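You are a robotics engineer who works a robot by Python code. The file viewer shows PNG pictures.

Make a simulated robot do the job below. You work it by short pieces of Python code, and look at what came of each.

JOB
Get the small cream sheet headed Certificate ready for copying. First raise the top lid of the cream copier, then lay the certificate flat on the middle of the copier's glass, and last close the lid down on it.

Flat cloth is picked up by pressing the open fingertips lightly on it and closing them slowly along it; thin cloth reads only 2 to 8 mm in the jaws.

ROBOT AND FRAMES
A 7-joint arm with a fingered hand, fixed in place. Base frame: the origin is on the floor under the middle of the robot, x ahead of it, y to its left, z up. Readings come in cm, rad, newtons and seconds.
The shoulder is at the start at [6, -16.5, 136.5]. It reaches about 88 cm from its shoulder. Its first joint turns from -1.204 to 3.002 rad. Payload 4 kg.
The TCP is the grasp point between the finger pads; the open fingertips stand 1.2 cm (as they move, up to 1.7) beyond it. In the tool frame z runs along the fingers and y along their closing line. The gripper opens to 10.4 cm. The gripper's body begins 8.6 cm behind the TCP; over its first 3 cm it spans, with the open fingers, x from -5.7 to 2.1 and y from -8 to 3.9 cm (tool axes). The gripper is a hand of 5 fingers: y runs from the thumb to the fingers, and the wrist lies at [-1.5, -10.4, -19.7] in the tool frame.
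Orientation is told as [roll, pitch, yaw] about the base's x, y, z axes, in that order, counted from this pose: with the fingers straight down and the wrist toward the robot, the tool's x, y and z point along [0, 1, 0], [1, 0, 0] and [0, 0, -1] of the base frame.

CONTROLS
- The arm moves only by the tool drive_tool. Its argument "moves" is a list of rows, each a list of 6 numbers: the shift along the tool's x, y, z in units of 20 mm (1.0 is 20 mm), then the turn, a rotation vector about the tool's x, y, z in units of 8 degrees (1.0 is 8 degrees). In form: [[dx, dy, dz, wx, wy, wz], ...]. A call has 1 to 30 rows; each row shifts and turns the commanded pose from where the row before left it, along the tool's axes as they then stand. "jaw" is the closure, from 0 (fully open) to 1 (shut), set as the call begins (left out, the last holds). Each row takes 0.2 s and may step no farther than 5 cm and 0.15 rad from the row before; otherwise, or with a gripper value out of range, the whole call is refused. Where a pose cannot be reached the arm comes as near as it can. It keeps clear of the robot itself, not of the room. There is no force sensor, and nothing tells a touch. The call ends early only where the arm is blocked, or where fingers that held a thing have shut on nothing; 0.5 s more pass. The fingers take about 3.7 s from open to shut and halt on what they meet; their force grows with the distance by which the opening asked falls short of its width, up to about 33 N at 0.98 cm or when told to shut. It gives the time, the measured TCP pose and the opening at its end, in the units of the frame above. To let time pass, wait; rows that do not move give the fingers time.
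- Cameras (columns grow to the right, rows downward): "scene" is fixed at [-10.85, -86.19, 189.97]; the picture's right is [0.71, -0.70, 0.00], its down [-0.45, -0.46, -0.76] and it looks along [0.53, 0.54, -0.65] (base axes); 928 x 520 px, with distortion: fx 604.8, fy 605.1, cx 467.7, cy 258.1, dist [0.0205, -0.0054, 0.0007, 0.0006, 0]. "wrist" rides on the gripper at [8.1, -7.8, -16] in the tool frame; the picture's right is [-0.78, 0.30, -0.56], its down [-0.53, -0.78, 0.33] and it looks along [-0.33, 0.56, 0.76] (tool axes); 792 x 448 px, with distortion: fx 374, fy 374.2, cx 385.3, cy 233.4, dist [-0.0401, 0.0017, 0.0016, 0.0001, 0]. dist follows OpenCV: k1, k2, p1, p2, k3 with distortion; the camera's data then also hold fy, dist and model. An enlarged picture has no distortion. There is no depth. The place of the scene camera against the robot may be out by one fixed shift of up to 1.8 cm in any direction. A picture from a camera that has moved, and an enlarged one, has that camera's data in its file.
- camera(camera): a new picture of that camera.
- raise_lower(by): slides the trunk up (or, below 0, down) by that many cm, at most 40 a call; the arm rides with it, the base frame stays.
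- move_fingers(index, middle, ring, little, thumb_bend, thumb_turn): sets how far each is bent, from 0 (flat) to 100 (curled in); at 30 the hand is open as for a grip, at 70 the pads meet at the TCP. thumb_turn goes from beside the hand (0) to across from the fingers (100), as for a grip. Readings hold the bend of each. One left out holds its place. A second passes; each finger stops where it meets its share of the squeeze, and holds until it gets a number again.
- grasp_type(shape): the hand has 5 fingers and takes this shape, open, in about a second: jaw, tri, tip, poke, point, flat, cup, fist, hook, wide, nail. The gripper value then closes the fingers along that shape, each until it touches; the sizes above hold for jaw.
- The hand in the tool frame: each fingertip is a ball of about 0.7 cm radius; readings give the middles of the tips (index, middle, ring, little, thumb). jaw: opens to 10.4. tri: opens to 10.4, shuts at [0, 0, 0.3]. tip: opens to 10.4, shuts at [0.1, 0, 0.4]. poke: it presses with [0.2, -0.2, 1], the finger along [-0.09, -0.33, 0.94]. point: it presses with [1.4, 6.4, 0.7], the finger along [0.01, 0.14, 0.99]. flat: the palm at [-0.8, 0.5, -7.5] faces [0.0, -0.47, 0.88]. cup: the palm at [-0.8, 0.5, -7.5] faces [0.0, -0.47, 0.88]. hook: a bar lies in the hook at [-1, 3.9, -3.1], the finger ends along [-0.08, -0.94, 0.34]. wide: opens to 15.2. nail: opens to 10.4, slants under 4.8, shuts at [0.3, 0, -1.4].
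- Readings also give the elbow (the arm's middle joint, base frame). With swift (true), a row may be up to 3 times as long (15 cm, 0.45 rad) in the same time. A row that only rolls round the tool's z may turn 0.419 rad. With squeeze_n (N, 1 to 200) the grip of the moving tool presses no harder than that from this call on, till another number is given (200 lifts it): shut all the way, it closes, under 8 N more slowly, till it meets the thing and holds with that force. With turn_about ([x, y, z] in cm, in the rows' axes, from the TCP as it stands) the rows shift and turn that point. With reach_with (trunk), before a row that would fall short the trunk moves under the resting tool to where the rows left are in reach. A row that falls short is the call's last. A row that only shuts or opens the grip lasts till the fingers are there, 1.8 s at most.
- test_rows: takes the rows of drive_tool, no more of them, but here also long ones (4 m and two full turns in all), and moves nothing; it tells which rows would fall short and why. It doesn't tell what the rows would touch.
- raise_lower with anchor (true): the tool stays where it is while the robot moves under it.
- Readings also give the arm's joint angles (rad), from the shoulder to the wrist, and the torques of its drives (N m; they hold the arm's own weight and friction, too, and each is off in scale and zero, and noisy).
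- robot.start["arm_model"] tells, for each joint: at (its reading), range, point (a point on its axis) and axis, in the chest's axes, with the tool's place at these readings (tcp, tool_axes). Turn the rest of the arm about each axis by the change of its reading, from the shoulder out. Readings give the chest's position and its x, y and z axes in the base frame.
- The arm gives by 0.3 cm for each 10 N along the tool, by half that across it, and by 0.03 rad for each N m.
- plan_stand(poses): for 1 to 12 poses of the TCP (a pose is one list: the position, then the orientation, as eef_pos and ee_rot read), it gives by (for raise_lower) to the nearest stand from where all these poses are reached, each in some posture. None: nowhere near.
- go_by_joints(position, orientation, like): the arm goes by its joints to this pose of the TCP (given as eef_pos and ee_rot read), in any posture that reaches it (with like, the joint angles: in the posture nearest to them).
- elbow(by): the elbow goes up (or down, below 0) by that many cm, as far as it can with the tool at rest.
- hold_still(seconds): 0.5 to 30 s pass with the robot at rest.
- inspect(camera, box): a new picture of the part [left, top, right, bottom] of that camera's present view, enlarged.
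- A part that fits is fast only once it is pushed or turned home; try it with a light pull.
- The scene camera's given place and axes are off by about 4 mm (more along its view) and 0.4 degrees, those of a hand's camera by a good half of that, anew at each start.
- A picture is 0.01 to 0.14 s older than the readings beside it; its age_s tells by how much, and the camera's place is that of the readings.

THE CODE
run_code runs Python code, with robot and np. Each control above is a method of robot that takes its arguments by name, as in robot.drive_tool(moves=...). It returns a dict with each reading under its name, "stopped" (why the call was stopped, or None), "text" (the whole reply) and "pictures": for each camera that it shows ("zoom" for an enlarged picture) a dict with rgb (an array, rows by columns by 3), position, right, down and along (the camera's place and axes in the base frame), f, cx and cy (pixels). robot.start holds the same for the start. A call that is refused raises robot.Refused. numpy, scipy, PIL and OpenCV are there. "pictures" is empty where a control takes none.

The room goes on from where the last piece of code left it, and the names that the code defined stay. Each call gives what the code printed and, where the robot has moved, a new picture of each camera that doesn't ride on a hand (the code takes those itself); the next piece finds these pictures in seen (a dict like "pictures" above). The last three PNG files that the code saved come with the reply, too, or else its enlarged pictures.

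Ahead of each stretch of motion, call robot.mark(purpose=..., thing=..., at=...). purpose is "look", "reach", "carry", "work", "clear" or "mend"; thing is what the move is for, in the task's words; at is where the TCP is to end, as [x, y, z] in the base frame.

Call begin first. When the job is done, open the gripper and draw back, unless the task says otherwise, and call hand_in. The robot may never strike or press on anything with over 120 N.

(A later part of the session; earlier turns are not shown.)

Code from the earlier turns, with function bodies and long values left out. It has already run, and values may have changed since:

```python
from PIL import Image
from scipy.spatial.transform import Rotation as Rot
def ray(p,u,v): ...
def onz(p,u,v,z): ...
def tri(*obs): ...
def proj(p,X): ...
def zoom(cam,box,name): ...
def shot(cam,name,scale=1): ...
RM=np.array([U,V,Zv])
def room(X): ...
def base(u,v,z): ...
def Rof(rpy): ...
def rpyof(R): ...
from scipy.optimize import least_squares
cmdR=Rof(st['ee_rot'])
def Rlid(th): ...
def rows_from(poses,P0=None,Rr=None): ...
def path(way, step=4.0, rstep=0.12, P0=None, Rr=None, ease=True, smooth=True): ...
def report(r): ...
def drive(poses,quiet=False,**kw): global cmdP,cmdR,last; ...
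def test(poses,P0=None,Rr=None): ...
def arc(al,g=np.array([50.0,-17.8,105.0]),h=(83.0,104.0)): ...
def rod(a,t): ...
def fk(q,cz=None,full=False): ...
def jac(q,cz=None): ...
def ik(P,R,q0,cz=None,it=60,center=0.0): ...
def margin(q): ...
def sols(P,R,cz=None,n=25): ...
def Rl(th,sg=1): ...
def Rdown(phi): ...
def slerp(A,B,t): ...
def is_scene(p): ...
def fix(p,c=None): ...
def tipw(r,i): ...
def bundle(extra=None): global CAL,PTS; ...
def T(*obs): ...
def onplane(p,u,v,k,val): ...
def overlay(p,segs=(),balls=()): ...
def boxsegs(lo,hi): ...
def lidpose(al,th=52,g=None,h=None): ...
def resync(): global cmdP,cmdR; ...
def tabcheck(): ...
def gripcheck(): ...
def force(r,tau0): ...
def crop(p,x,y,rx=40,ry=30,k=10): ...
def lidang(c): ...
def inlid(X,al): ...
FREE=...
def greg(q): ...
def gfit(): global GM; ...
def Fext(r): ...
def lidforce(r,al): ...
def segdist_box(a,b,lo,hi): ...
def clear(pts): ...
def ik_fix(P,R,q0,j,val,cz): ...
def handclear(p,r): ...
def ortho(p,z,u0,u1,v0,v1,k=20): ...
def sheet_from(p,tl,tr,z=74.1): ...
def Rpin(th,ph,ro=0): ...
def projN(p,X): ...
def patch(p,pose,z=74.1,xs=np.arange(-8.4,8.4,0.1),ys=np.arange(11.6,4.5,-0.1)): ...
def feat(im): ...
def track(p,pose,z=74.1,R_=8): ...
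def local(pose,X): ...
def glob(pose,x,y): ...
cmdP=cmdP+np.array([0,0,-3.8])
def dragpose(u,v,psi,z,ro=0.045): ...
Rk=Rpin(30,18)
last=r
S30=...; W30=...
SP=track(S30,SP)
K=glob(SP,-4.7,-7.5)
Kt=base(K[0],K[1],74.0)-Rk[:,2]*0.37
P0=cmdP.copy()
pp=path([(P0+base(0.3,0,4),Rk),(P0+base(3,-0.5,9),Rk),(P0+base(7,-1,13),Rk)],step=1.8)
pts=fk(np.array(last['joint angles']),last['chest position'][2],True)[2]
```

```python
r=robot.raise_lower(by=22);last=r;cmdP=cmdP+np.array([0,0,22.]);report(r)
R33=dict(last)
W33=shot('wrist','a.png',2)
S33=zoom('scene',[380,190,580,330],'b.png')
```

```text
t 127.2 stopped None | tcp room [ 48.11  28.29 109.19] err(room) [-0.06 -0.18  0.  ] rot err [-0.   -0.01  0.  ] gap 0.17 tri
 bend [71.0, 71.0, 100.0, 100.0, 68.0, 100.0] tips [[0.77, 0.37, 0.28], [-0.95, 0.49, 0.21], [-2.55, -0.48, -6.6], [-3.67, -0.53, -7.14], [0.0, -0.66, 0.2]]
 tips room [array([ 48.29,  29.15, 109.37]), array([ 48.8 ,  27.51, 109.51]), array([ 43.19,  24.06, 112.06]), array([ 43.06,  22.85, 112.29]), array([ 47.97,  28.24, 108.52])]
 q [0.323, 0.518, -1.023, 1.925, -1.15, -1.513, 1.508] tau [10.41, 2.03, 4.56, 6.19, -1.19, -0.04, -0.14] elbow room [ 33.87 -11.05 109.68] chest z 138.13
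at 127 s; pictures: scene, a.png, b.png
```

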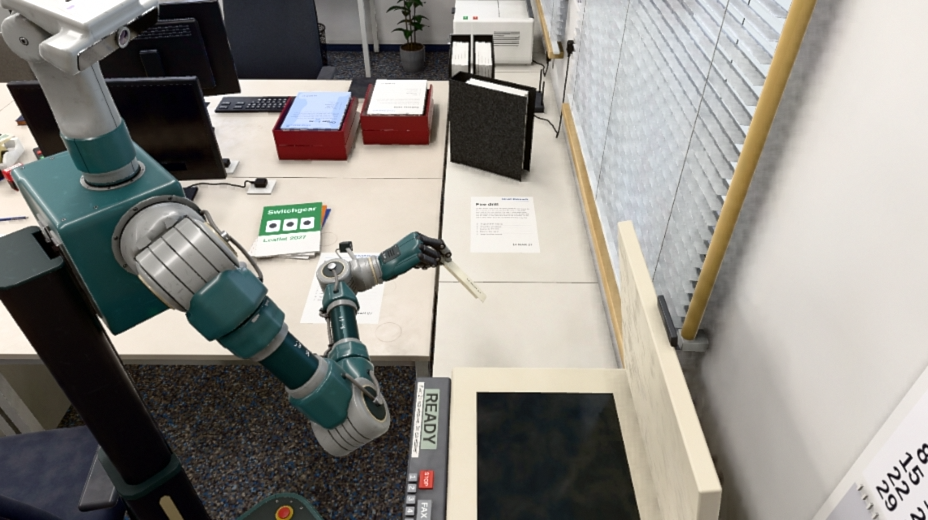

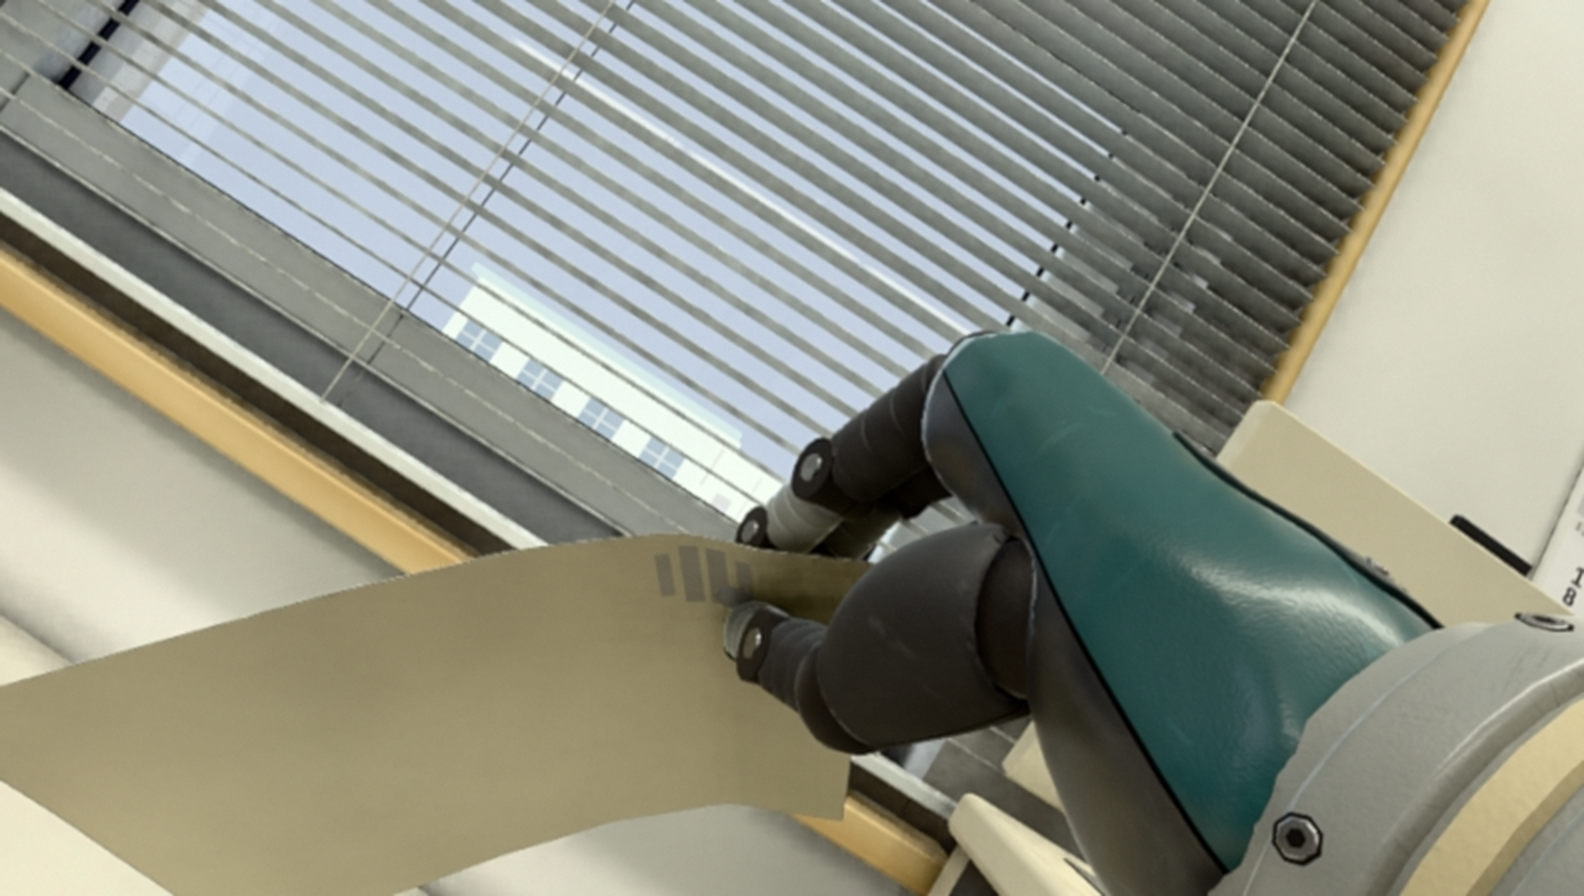

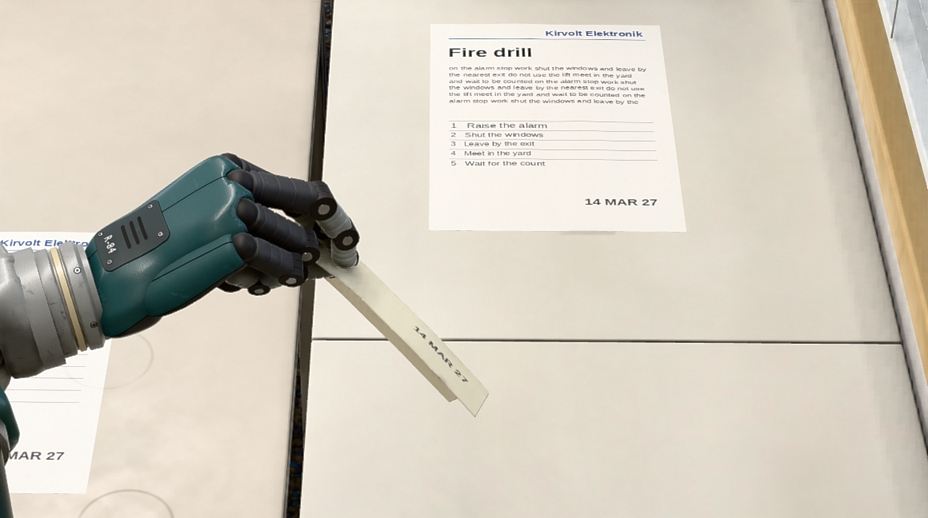

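```python
def sheetpts(x,xy):
    # x: BL corner (room), rotvec, bend angle, bend place, bend width, bend-line skew
    xy=np.array(xy,float);sk=x[9];c_,s_=np.cos(sk),np.sin(sk)
    a=xy[:,0]*c_+xy[:,1]*s_;b=-xy[:,0]*s_+xy[:,1]*c_
    ss=np.linspace(-15,35,251);ang=x[6]/(1+np.exp(-(ss-x[7])/abs(x[8])))
    Y=np.cumsum(np.cos(ang))*0.2;Zc=-np.cumsum(np.sin(ang))*0.2
    y=np.interp(b,ss,Y)-np.interp(0,ss,Y);z=np.interp(b,ss,Zc)-np.interp(0,ss,Zc)
    L=np.stack([a*c_-y*s_,a*s_+y*c_,z],1)
    return x[:3]+L@Rot.from_rotvec(x[3:6]).as_matrix().T
tt=np.linspace(0,1,40)
EDG={'L':np.c_[0*tt,21*tt],'R':np.c_[14.8+0*tt,21*tt],'B':np.c_[14.8*tt,0*tt],'T':np.c_[14.8*tt,21+0*tt]}
def pl_dist(P,q):
    a=P[:-1];d=P[1:]-a;t=np.clip(((q-a)*d).sum(1)/(d*d).sum(1),0,1);return np.linalg.norm(a+d*t[:,None]-q,axis=1).min()
def fitsheet(obs,corners,x0,pin):
    def res(x):
        o=[]
        for p,e,ps in obs:
            P=projN(p,sheetpts(x,EDG[e]));o+=[pl_dist(P,np.array(q_))/3 for q_ in ps]
        for p,xy,q_ in corners:o+=list((projN(p,sheetpts(x,[xy]))[0]-q_)/3)
        o+=list((sheetpts(x,[x[10:12]])[0]-pin)/0.2)+list((x[10:12]-[2.7,3.0])/1.0)+[(x[8]-1.2)/0.5,x[9]/0.3]
        return np.array(o)
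    o=least_squares(res,x0);print('cost',o.cost,o.x[6:]);return o.x
pin=room((tipw(last,0)+tipw(last,1)+2*tipw(last,4))/4)
obs=[(W33,'L',[(433,281),(380,274),(330,267),(280,270),(200,288),(100,315),(0,343)]),(W33,'T',[(0,390),(87,447)]),(W33,'R',[(197,447),(300,413),(370,402)]),(W33,'B',[(425,380)]),(S33,'B',[(318,262),(400,342)]),(S33,'R',[(490,393)]),(S33,'T',[(322,281)])]
x0=np.r_[pin+[-2.5,-2.3,2],(Rot.from_euler('z',-0.2)*Rot.from_euler('y',0.75)).as_rotvec(),0.8,5,1.2,0,2.7,3.0]
XS=fitsheet(obs,[(W33,(14.8,0),(421,410)),(S33,(14.8,0),(475,416))],x0,pin)
CN=[(0,0),(14.8,0),(14.8,21),(0,21)]
print('BL,BR,TR,TL rel pinch',sheetpts(XS,CN)-pin,'pin',pin)
print('scene proj',projN(S33,sheetpts(XS,CN)))
Rs=Rot.from_rotvec(XS[3:6]).as_matrix();print('sheet axes room',Rs.T,'in tool',(cmdR.T@RM.T@Rs).T)
```

```text
cost 6.054991331213675 [ 0.54  6.69  1.24 -0.05  2.7   2.88]
BL,BR,TR,TL rel pinch [[ -2.71  -1.37   2.54]
 [  8.02  -7.88  -5.31]
 [  6.91   7.25 -19.2 ]
 [ -3.54  13.93 -11.12]] pin [ 48.26  28.29 108.98]
scene proj [[284.22 234.93]
 [478.33 419.88]
 [451.99 408.78]
 [289.84 245.69]]
sheet axes room [[ 0.72 -0.44 -0.53]
 [ 0.21  0.88 -0.43]
 [ 0.65  0.2   0.73]] in tool [[-0.64 -0.18  0.74]
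 [ 0.77 -0.14  0.63]
 [-0.01  0.97  0.23]]
at 127 s; pictures: none, as the robot has not moved
```

```python
CT=[cmdR.T@(base(*c)-cmdP) for c in sheetpts(XS,CN)]
def sheetclear(a,b):
    X=np.array([room(a+b@c) for c in CT]);return X
carry=path([(base(50,24,121),Rpin(26,22)),(base(57,5,126),Rpin(22,30)),(base(63,-14,125.5),Rpin(20,38)),(base(64.5,-20.3,123.5),Rpin(20,40))],step=3.0,rstep=0.08)
down=[(base(64.5,-20.3,121.5),Rpin(20,40)),(base(62.5,-24,115),Rpin(28,40)),(base(61.6,-25.7,110),Rpin(38,40)),(base(61.6,-25.7,107),Rpin(45,40))]
print(len(carry));t=test(carry[1::2]+[carry[-1]]+down)
q=np.array(last['joint angles']);cz=last['chest position'][2]
for i,(a,b) in enumerate(carry+down):
    q,e,pts=ik(a,b,q,cz,it=12,center=0.1)
    if i%3==0 or i>=len(carry)-1:
        X=sheetclear(a,b);print(i,q,round(e,2),'elbow',room(pts[3]),'wrist',room(pts[5]),clear(pts),'BR',X[1],'TR',X[2])
```

```text
24
every row is in reach
fingertips at the last pose, as now bent (base frame): [[26.0, -60.6, 107.1], [26.0, -62.4, 107.2], [20.3, -63.5, 111.4], [19.9, -64.6, 111.8], [25.2, -61.4, 106.5]]
0 [ 0.33  0.54 -1.01  1.96 -1.13 -1.5   1.49] 0.0 elbow [ 34.69 -11.39 109.98] wrist [ 27.55  19.85 111.14] 10.4 BR [ 56.44  20.29 104.98] TR [55.32 35.44 91.11]
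3 [ 0.35  0.65 -0.92  2.19 -1.03 -1.48  1.35] 0.0 elbow [ 37.2  -13.8  112.29] wrist [ 28.89  16.61 118.15] 10.2 BR [ 57.96  18.32 113.13] TR [56.74 33.62 99.43]
6 [ 0.31  0.86 -0.82  2.34 -0.94 -1.43  1.39] 0.0 elbow [ 39.18 -19.33 116.23] wrist [ 31.12  11.25 121.46] 12.9 BR [ 60.21  14.45 117.43] TR [ 58.7   29.87 103.9 ]
9 [ 0.11  1.27 -0.66  2.46 -0.86 -1.37  1.71] 0.01 elbow [ 40.43 -28.55 127.26] wrist [ 34.54   2.72 123.29] 21.2 BR [ 63.51   7.53 120.01] TR [ 61.49  23.01 106.62]
12 [-0.09  1.85 -0.74  2.44 -0.94 -1.5   2.36] 0.0 elbow [ 40.64 -29.66 145.88] wrist [ 38.21  -6.59 123.74] 20.4 BR [ 66.94  -0.18 121.24] TR [ 64.4   15.34 107.98]
15 [-0.06  2.06 -1.04  2.3  -1.11 -1.56  2.79] 0.0 elbow [ 38.8  -28.26 152.52] wrist [ 41.55 -15.25 123.35] 19.4 BR [ 69.9   -7.22 121.28] TR [ 66.66   8.25 108.11]
18 [ 0.09  2.09 -1.32  2.09 -1.31 -1.55  3.  ] 1.63 elbow [ 36.69 -29.9  153.26] wrist [ 44.8  -23.98 122.82] 18.8 BR [ 72.67 -14.34 121.14] TR [ 68.71   1.03 108.05]
21 [ 0.42  2.05 -1.63  1.83 -1.52 -1.49  3.  ] 6.54 elbow [ 33.69 -33.76 150.68] wrist [ 47.57 -32.45 121.81] 17.8 BR [ 74.97 -21.37 120.19] TR [ 70.33  -6.16 107.14]
23 [ 0.46  2.01 -1.7   1.71 -1.56 -1.53  3.  ] 8.36 elbow [ 33.95 -34.22 149.27] wrist [ 48.47 -35.73 120.72] 16.6 BR [ 75.71 -24.18 118.98] TR [ 70.82  -9.05 105.93]
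24 [ 0.47  1.95 -1.74  1.67 -1.56 -1.55  3.  ] 7.97 elbow [ 34.78 -34.27 147.65] wrist [ 48.47 -35.72 118.69] 14.6 BR [ 75.71 -24.18 116.98] TR [ 70.82  -9.05 103.93]
25 [ 0.42  1.87 -1.87  1.56 -1.57 -1.59  3.  ] 8.55 elbow [ 36.31 -33.88 145.28] wrist [ 46.33 -39.54 115.35] 11.5 BR [ 73.18 -28.32 109.67] TR [ 66.86 -14.39  95.92]
26 [ 0.36  1.83 -1.88  1.51 -1.59 -1.5   3.  ] 8.9 elbow [ 37.14 -33.49 144.23] wrist [ 45.74 -40.98 114.26] 10.8 BR [ 71.51 -30.67 103.81] TR [ 63.31 -18.32  89.56]
27 [ 0.32  1.81 -1.84  1.5  -1.61 -1.38  3.  ] 8.95 elbow [ 37.59 -33.19 143.89] wrist [ 46.26 -40.54 113.91] 10.3 BR [ 70.91 -31.17 100.32] TR [ 61.36 -19.95  85.97]
at 127 s; pictures: scene
```

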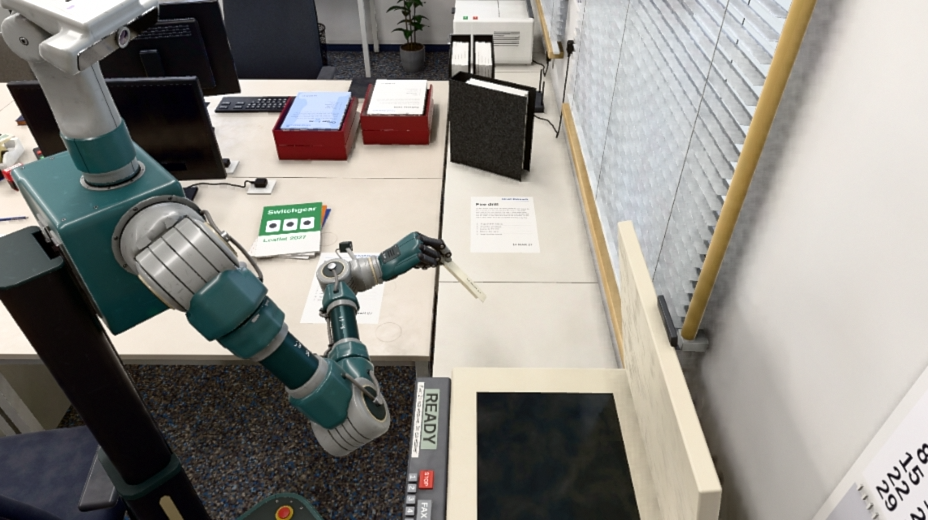

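```python
carry=path([(base(51,24,121.5),Rpin(26,22)),(base(58.5,5,126.5),Rpin(22,30)),(base(63,-14,126),Rpin(20,38)),(base(64.3,-20,124),Rpin(20,40))],step=3.0,rstep=0.08)
print(len(carry));t=test(carry+down)
if 'every row is in reach' in t:
    r=drive(carry)
    if r['stopped']: resync()
    pts=fk(np.array(last['joint angles']),last['chest position'][2],True)[2];print('clear',clear(pts))
    W34=shot('wrist','a.png',2)
    S34=zoom('scene',[400,310,700,520],'b.png')
```

```text
24
every row is in reach
fingertips at the last pose, as now bent (base frame): [[26.0, -60.6, 107.1], [26.0, -62.4, 107.3], [20.3, -63.5, 111.4], [19.9, -64.6, 111.8], [25.2, -61.4, 106.5]]
t 134.1 stopped None | tcp room [ 63.97 -20.17 124.23] err(room) [-0.33 -0.17  0.23] rot err [-0.   -0.01  0.  ] gap 0.0 tri
 bend [71.0, 71.0, 100.0, 100.0, 69.0, 100.0] tips [[0.94, 0.31, 0.49], [-0.77, 0.43, 0.3], [-2.55, -0.48, -6.6], [-3.67, -0.53, -7.14], [0.0, -0.66, 0.2]]
 tips room [array([ 63.81, -19.08, 124.35]), array([ 64.79, -20.49, 124.53]), array([ 60.68, -26.19, 126.02]), array([ 60.98, -27.39, 126.16]), array([ 63.95, -20.19, 123.54])]
 q [-0.674, 0.504, 1.171, 1.763, -0.548, 0.695, 1.578] tau [-1.97, 10.81, 6.07, 5.02, 0.77, -0.01, -0.1] elbow room [ 16.18 -32.54 115.04] chest z 138.06
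clear 16.0
at 134 s; pictures: scene, a.png, b.png
```

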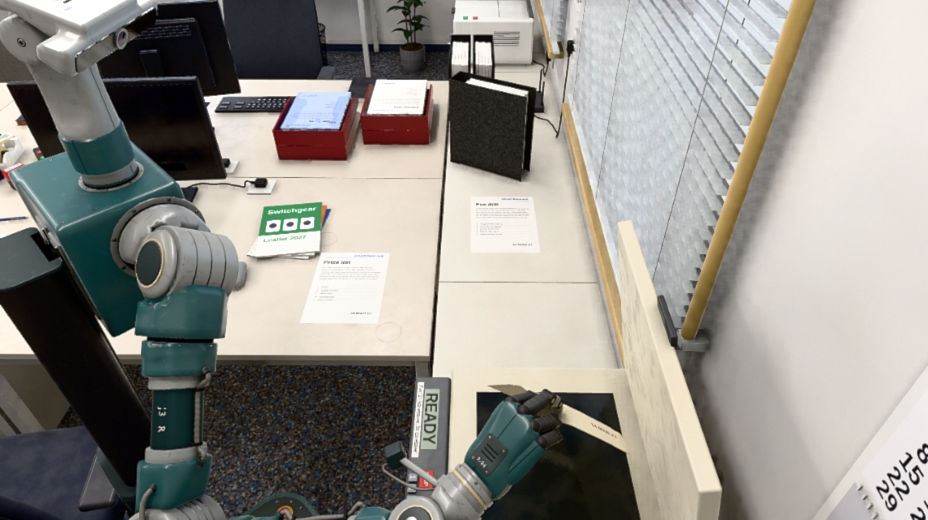

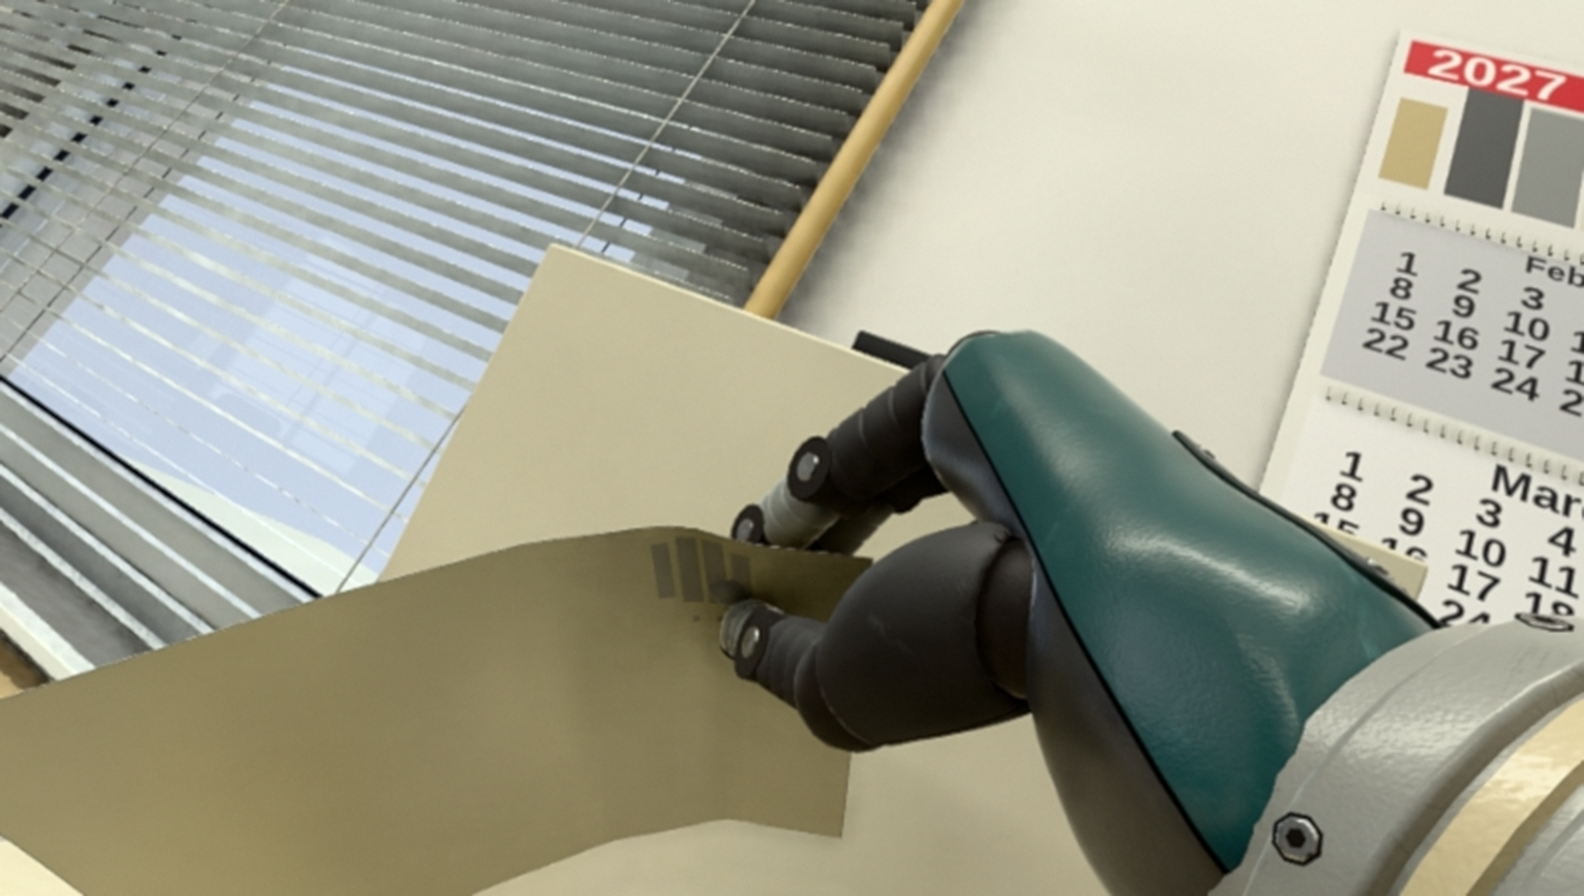

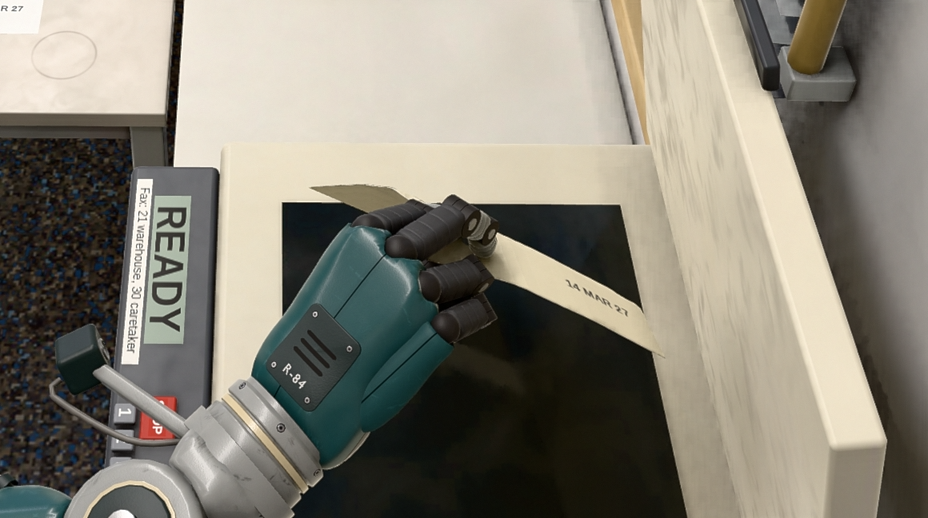

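```python
FREE.append((last['joint angles'],last['joint torques']));gfit()
def pinpos(): return room((tipw(last,0)+tipw(last,1)+2*tipw(last,4))/4)
pin=pinpos()
obs=[(W34,'L',[(380,272),(330,263),(260,273),(160,299),(0,350)]),(W34,'T',[(0,418),(42,447)]),(W34,'R',[(236,447),(310,419),(362,410)]),(S34,'B',[(500,279)]),(S34,'R',[(640,308)])]
x0=XS.copy();Rm=RM@Rof(last['ee_rot'])@Rof(R33['ee_rot']).T@RM.T
x0[:3]=room(last['eef_pos'])+Rm@(XS[:3]-room(R33['eef_pos']));x0[3:6]=Rot.from_matrix(Rm@Rot.from_rotvec(XS[3:6]).as_matrix()).as_rotvec()
XS2=fitsheet(obs,[(W34,(14.8,0),(421,418.5)),(W34,(0,0),(436,279.5)),(S34,(14.8,0),(665,357)),(S34,(0,21),(309,187.5))],x0,pin)
print('BL,BR,TR,TL',sheetpts(XS2,CN),'pin',pin)
Rs=Rot.from_rotvec(XS2[3:6]).as_matrix();print('sheet axes room',Rs.T,'in tool',(cmdR.T@RM.T@Rs).T)
```

```text
masses [ 6.1  -0.58  1.05  1.69 -0.14 -0.14] rms 0.8995138036545438
cost 8.510048987603673 [ 0.63  6.58  1.19 -0.05  2.76  2.79]
BL,BR,TR,TL [[ 61.93 -22.38 126.21]
 [ 74.81 -23.72 119.03]
 [ 68.73  -9.46 105.74]
 [ 56.06  -7.86 113.21]] pin [ 64.12 -19.99 123.99]
sheet axes room [[ 0.87 -0.09 -0.48]
 [-0.09  0.94 -0.33]
 [ 0.49  0.33  0.81]] in tool [[-0.63 -0.25  0.74]
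 [ 0.78 -0.13  0.62]
 [-0.06  0.96  0.27]]
at 134 s; pictures: none, as the robot has not moved
```

```python
CT=[cmdR.T@(base(*c)-cmdP) for c in sheetpts(XS2,CN)]
for th,ph,ro in [(20,40,0),(10,40,0),(10,38,8),(5,38,5)]:
    Rr=Rpin(th,ph,ro);X=sheetclear(np.zeros(3),Rr);print(th,ph,ro,'BR',X[1],'TR',X[2],'TL',X[3],'wrist',room(Rr@[-1.5,-10.4,-19.7]),'cam',room(Rr@[8.1,-7.8,-16]))
way=[(base(64.6,-20,121.5),Rpin(8,39,3)),(base(64.3,-20.7,119),Rpin(10,39,3)),(base(62.8,-23.7,114.5),Rpin(22,39,2))]
pp=path(way,step=1.2,rstep=0.06)
pp2=path([(base(61.9,-25.3,110.5),Rpin(34,39,0)),(base(61.7,-25.6,107.3),Rpin(45,39,0))],step=1.2,rstep=0.06,P0=pp[-1][0],Rr=pp[-1][1])
print(len(pp),len(pp2));t=test(pp+pp2)
q=np.array(last['joint angles']);cz=last['chest position'][2]
for i,(a,b) in enumerate(pp+pp2):
    q,e,pts=ik(a,b,q,cz,it=12,center=0.0)
    if i%3==0 or i==len(pp+pp2)-1: print(i,q,round(e,2),'elbow',room(pts[3]),'wrist',room(pts[5]),clear(pts))
```

```text
20 40 0 BR [10.51 -3.72 -4.97] TR [  4.43  10.54 -18.26] TL [ -8.24  12.14 -10.79] wrist [-15.94 -15.33  -3.04] cam [-18.77  -5.17  -1.86]
10 40 0 BR [11.1  -3.22 -3.91] TR [  6.74  12.48 -16.21] TL [ -6.83  13.33 -10.37] wrist [-15.28 -14.78  -6.82] cam [-18.31  -4.79  -4.9 ]
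10 38 8 BR [10.51 -3.37 -5.2 ] TR [  6.15  13.79 -15.37] TL [-6.8  14.73 -8.27] wrist [-16.7  -13.1   -6.93] cam [-18.93  -3.23  -3.72]
5 38 5 BR [11.01 -3.23 -4.16] TR [  7.56  14.02 -14.5 ] TL [-6.05 14.8  -8.73] wrist [-15.82 -13.11  -8.73] cam [-18.43  -3.3   -5.64]
13 9
every row is in reach
fingertips at the last pose, as now bent (base frame): [[26.3, -60.5, 107.4], [26.1, -62.2, 107.5], [20.4, -63.4, 111.8], [20.0, -64.5, 112.1], [25.3, -61.3, 106.8]]
0 [-0.64  0.51  1.16  1.72 -0.54  0.72  1.56] 0.0 elbow [ 16.99 -32.15 114.49] wrist [ 48.37 -35.22 120.29] 15.1
3 [-0.47  0.43  1.13  1.64 -0.49  0.82  1.44] 0.0 elbow [ 17.65 -27.86 110.75] wrist [ 48.75 -34.24 115.27] 10.4
6 [-0.44  0.4   1.12  1.56 -0.49  0.89  1.39] 0.02 elbow [ 17.43 -26.75 109.94] wrist [ 48.4  -34.76 112.15] 7.8
9 [-0.53  0.41  1.12  1.54 -0.52  0.89  1.41] 0.02 elbow [ 16.2  -28.7  111.33] wrist [ 47.22 -36.78 111.97] 7.9
12 [-0.6   0.43  1.13  1.52 -0.55  0.9   1.43] 0.0 elbow [ 15.29 -30.22 112.61] wrist [ 46.25 -38.57 112.16] 8.2
15 [-0.67  0.45  1.12  1.51 -0.59  0.89  1.46] 0.0 elbow [ 14.7  -31.87 114.2 ] wrist [ 45.69 -39.92 112.51] 8.8
18 [-0.77  0.5   1.08  1.51 -0.65  0.84  1.5 ] 0.0 elbow [ 14.45 -33.88 116.46] wrist [ 45.66 -40.46 113.21] 9.7
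21 [-0.84  0.54  1.04  1.52 -0.7   0.78  1.56] 0.01 elbow [ 14.69 -35.35 118.37] wrist [ 46.06 -40.2  113.85] 10.2
at 134 s; pictures: scene
```

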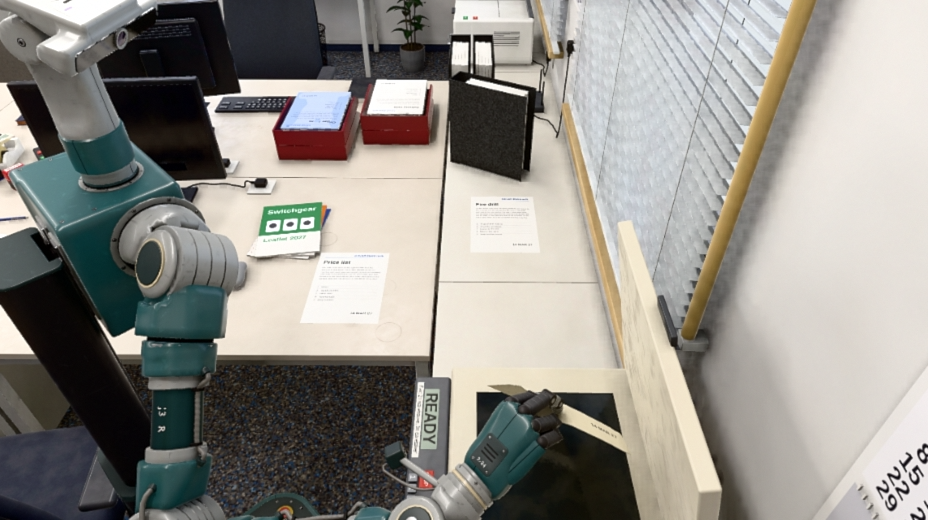

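```python
way=[(base(65.6,-20.2,122),Rpin(9,39,2)),(base(65.3,-20.8,119.2),Rpin(11,39,2)),(base(63.2,-23.9,114.5),Rpin(23,39,1))]
pp=path(way,step=1.2,rstep=0.06)
r=drive(pp)
if r['stopped']: resync()
pts=fk(np.array(last['joint angles']),last['chest position'][2],True)[2];print('clear',clear(pts))
W35=shot('wrist','a.png',2)
S35=zoom('scene',[400,310,700,520],'t.png')
ZG=104.1
def rect(c,w,h,z): 
    ps=[(c[0]-w/2,c[1]-h/2,z),(c[0]+w/2,c[1]-h/2,z),(c[0]+w/2,c[1]+h/2,z),(c[0]-w/2,c[1]+h/2,z)];return [(ps[i],ps[(i+1)%4]) for i in range(4)]
GC=(66.4,-18.05)
Image.fromarray(overlay(S35,rect(GC,14.8,21,ZG))).save('b.png')
```

```text
t 137.2 stopped None | tcp room [ 62.69 -23.94 114.66] err(room) [-0.51 -0.04  0.16] rot err [ 0.   -0.01  0.  ] gap 0.01 tri
 bend [70.0, 71.0, 100.0, 100.0, 69.0, 100.0] tips [[0.91, 0.36, 0.31], [-0.9, 0.51, 0.27], [-2.55, -0.48, -6.6], [-3.67, -0.53, -7.14], [0.08, -0.68, 0.26]]
 tips room [array([ 62.46, -22.96, 114.88]), array([ 63.6 , -24.37, 115.01]), array([ 59.36, -29.84, 116.77]), array([ 59.65, -31.04, 116.92]), array([ 62.61, -23.89, 113.93])]
 q [-0.614, 0.426, 1.138, 1.55, -0.567, 0.888, 1.442] tau [-2.5, 11.3, 5.21, 5.75, 0.84, 0.05, -0.06] elbow room [ 15.13 -30.51 112.81] chest z 138.08
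clear 9.0
at 137 s; pictures: scene, a.png, t.png, b.png
```

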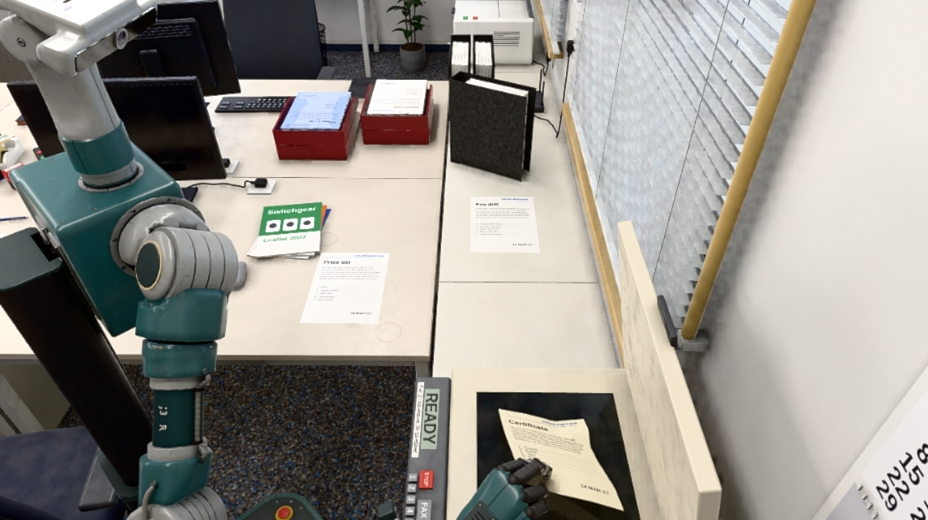

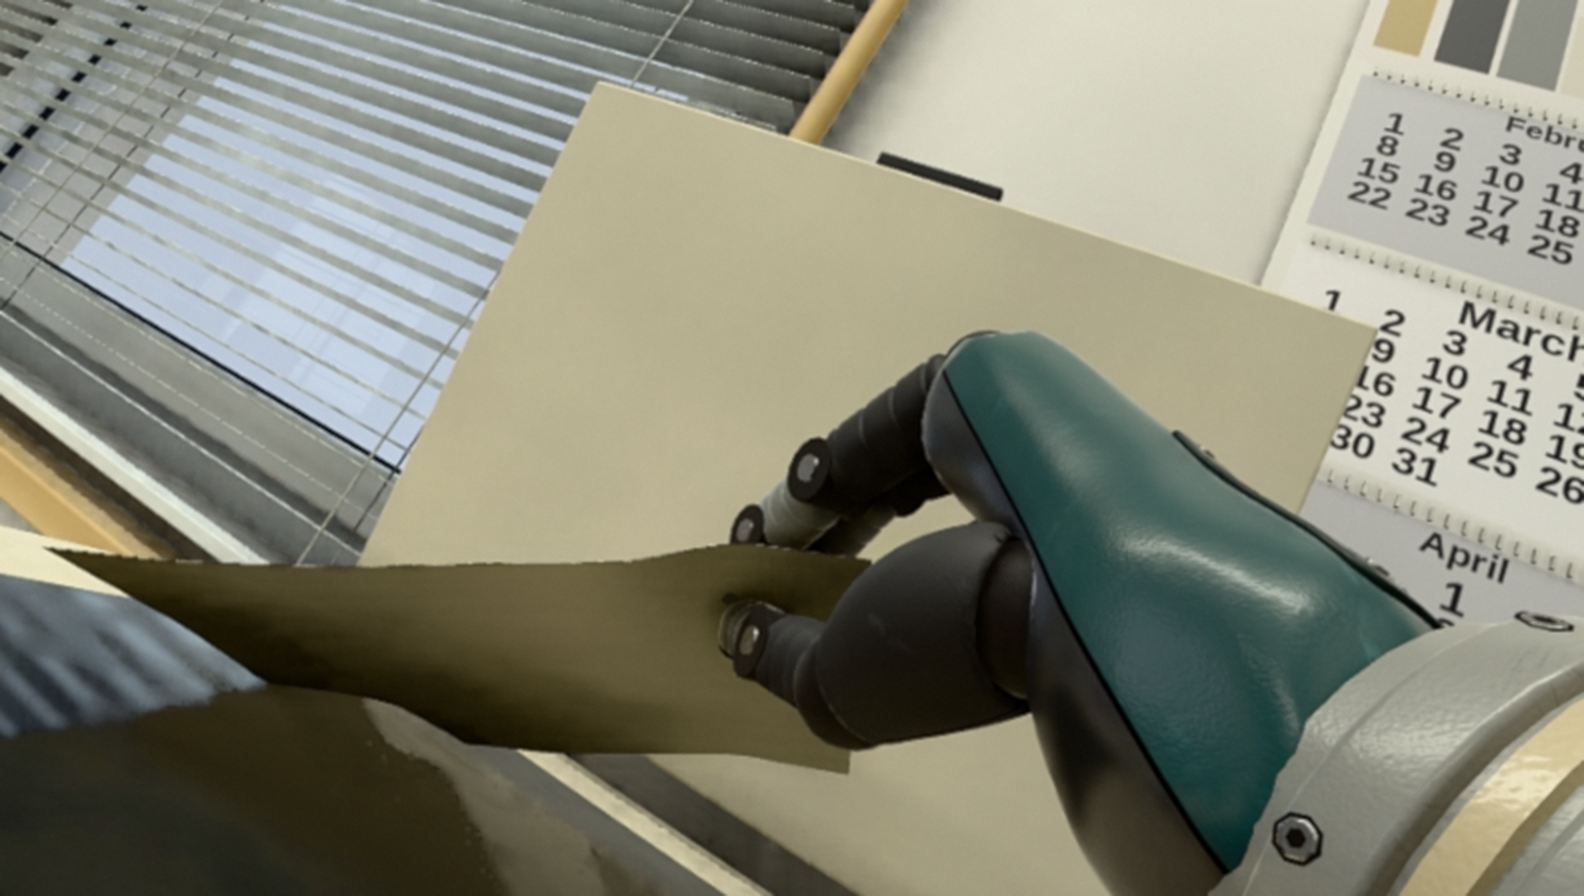

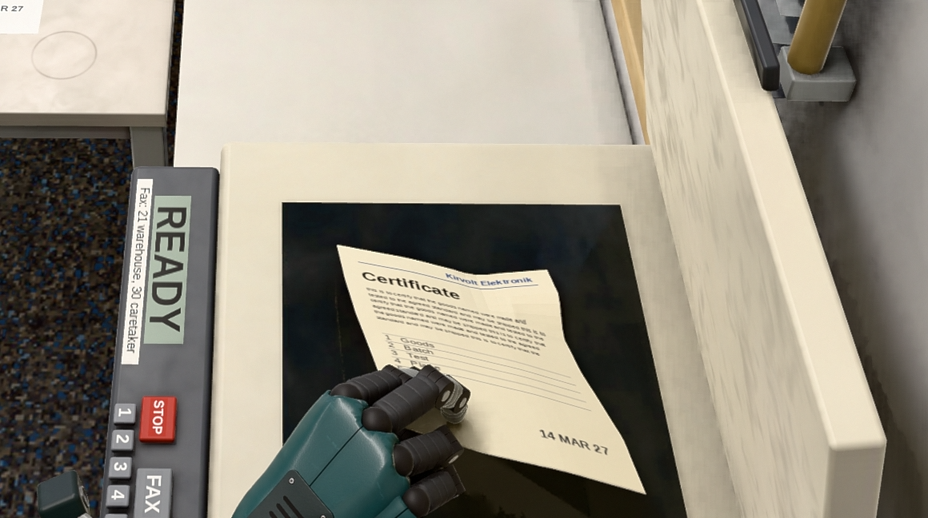

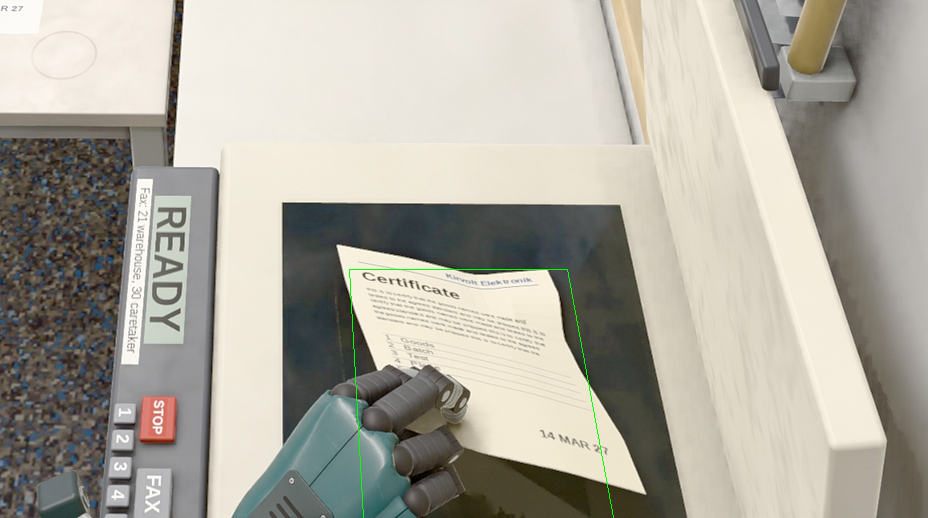

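```python
pp=path([(base(62.2,-25.3,110.8),Rpin(31,39,0)),(base(61.9,-25.7,107.5),Rpin(39,39,0))],step=1.0,rstep=0.06)
r=drive(pp)
if r['stopped']: resync()
pts=fk(np.array(last['joint angles']),last['chest position'][2],True)[2];print('clear',clear(pts),'F',Fext(last))
W36=shot('wrist','a.png',2)
S36=zoom('scene',[400,350,700,520],'t.png')
Image.fromarray(overlay(S36,rect(GC,14.8,21,ZG))).save('t.png')
W36z=zoom('wrist',[280,240,500,390],'c.png')
```

```text
t 139.5 stopped None | tcp room [ 61.68 -25.78 107.66] err(room) [-0.22 -0.08  0.16] rot err [-0. -0.  0.] gap 0.01 tri
 bend [70.0, 71.0, 100.0, 100.0, 69.0, 100.0] tips [[1.04, 0.27, 0.39], [-1.01, 0.43, 0.34], [-2.55, -0.48, -6.6], [-3.67, -0.53, -7.14], [0.08, -0.68, 0.26]]
 tips room [array([ 61.4 , -24.68, 107.62]), array([ 62.73, -26.23, 107.78]), array([ 59.04, -31.18, 111.43]), array([ 59.39, -32.34, 111.73]), array([ 61.46, -25.86, 106.97])]
 q [-0.757, 0.485, 1.063, 1.496, -0.661, 0.843, 1.477] tau [-4.34, 10.47, 6.28, 4.61, 0.94, 0.1, -0.1] elbow room [ 14.1  -33.63 116.05] chest z 138.08
clear 8.6 F [ 0.22  0.15 -0.01]
at 140 s; pictures: scene, a.png, t.png, c.png
```

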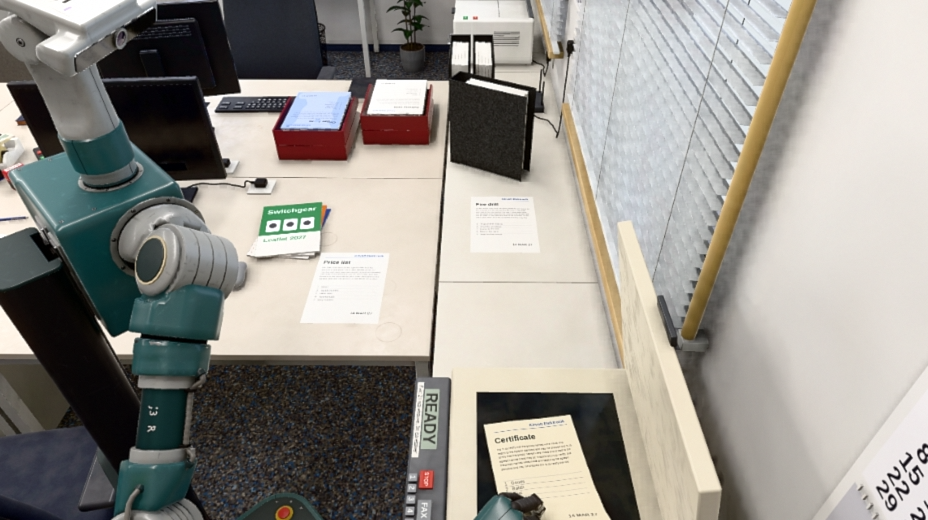

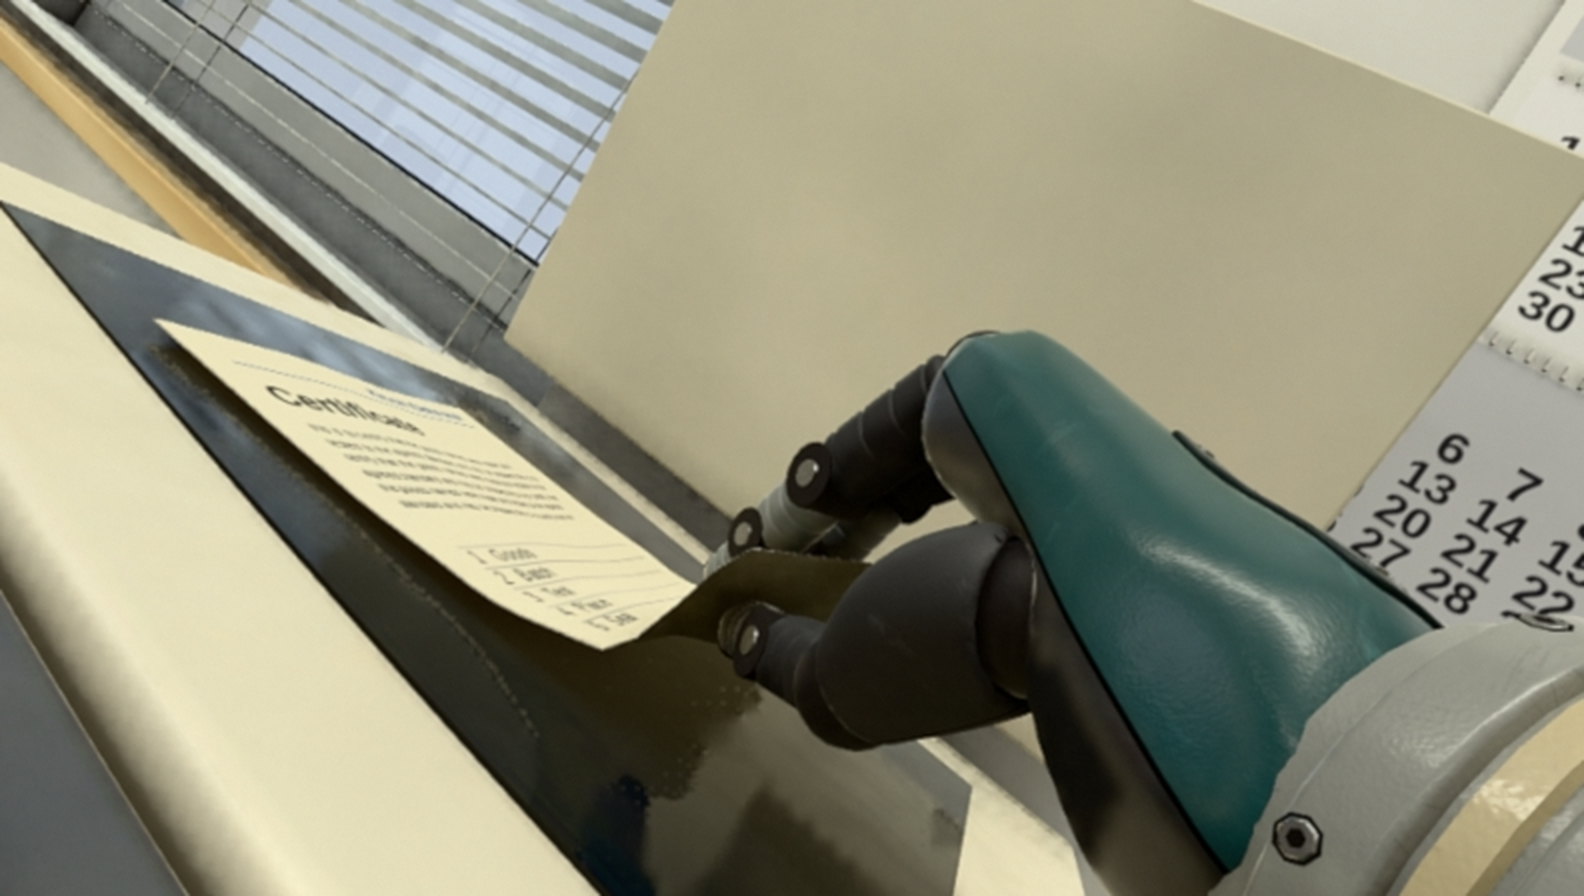

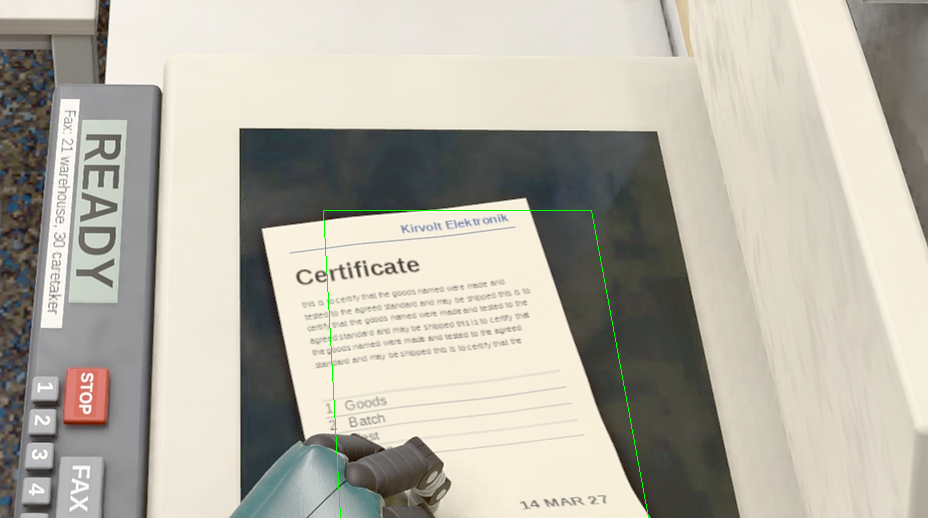

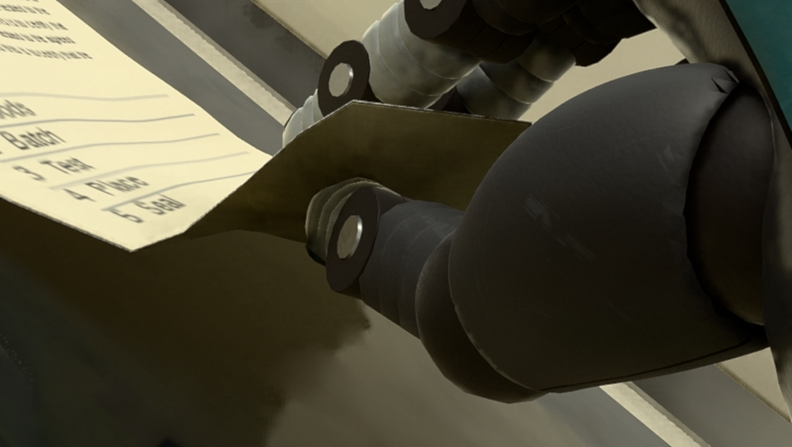

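```python
print('glass BR',onplane(W36,485.5,393.5,2,104.05),onplane(W36,485.5,393.5,0,78.2),'FL',onplane(W36,0,100.5,2,104.05))
print('TL',T((W36,78,160),(S36,262.5,228.5)),'TR',onplane(S36,526,198,2,104.6))
sheet_from(S36,(262.5,228.5),(526,198),104.6)
pp=path([(base(61.9,-25.5,107.4),Rpin(39,30,0))],step=1.0,rstep=0.04)
r=drive(pp)
if r['stopped']: resync()
pts=fk(np.array(last['joint angles']),last['chest position'][2],True)[2];print('clear',clear(pts),'F',Fext(last))
W37=shot('wrist','a.png',2)
S37=zoom('scene',[400,350,700,520],'t.png')
Image.fromarray(overlay(S37,rect(GC,14.8,21,ZG))).save('t.png')
```

```text
glass BR [ 78.06 -34.37 104.05] [ 78.2  -34.38 104.02] FL [ 54.43  -2.36 104.05]
TL (array([ 55.73,  -9.04, 104.4 ]), [0.1, 0.1]) TR [ 70.21  -7.12 104.6 ]
sheet centre [ 64.34 -18.51 104.6 ] yaw 7.7 width 14.7
t 141.0 stopped None | tcp room [ 61.4  -25.74 107.55] err(room) [-0.5  -0.24  0.15] rot err [-0.  0. -0.] gap 0.01 tri
 bend [71.0, 71.0, 100.0, 100.0, 69.0, 100.0] tips [[0.83, 0.26, 0.34], [-1.01, 0.43, 0.34], [-2.55, -0.48, -6.6], [-3.67, -0.53, -7.14], [-0.04, -0.62, 0.25]]
 tips room [array([ 61.35, -24.81, 107.54]), array([ 62.37, -26.34, 107.67]), array([ 57.97, -30.67, 111.32]), array([ 58.14, -31.87, 111.62]), array([ 61.25, -25.87, 106.91])]
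 q [-0.77, 0.401, 1.049, 1.627, -0.696, 0.637, 1.501] tau [-3.49, 8.93, 6.54, 5.04, 0.82, 0.04, -0.11] elbow room [ 11.56 -32.51 115.49] chest z 138.08
clear 7.9 F [0.68 0.12 0.41]
at 141 s; pictures: scene, a.png, t.png
```

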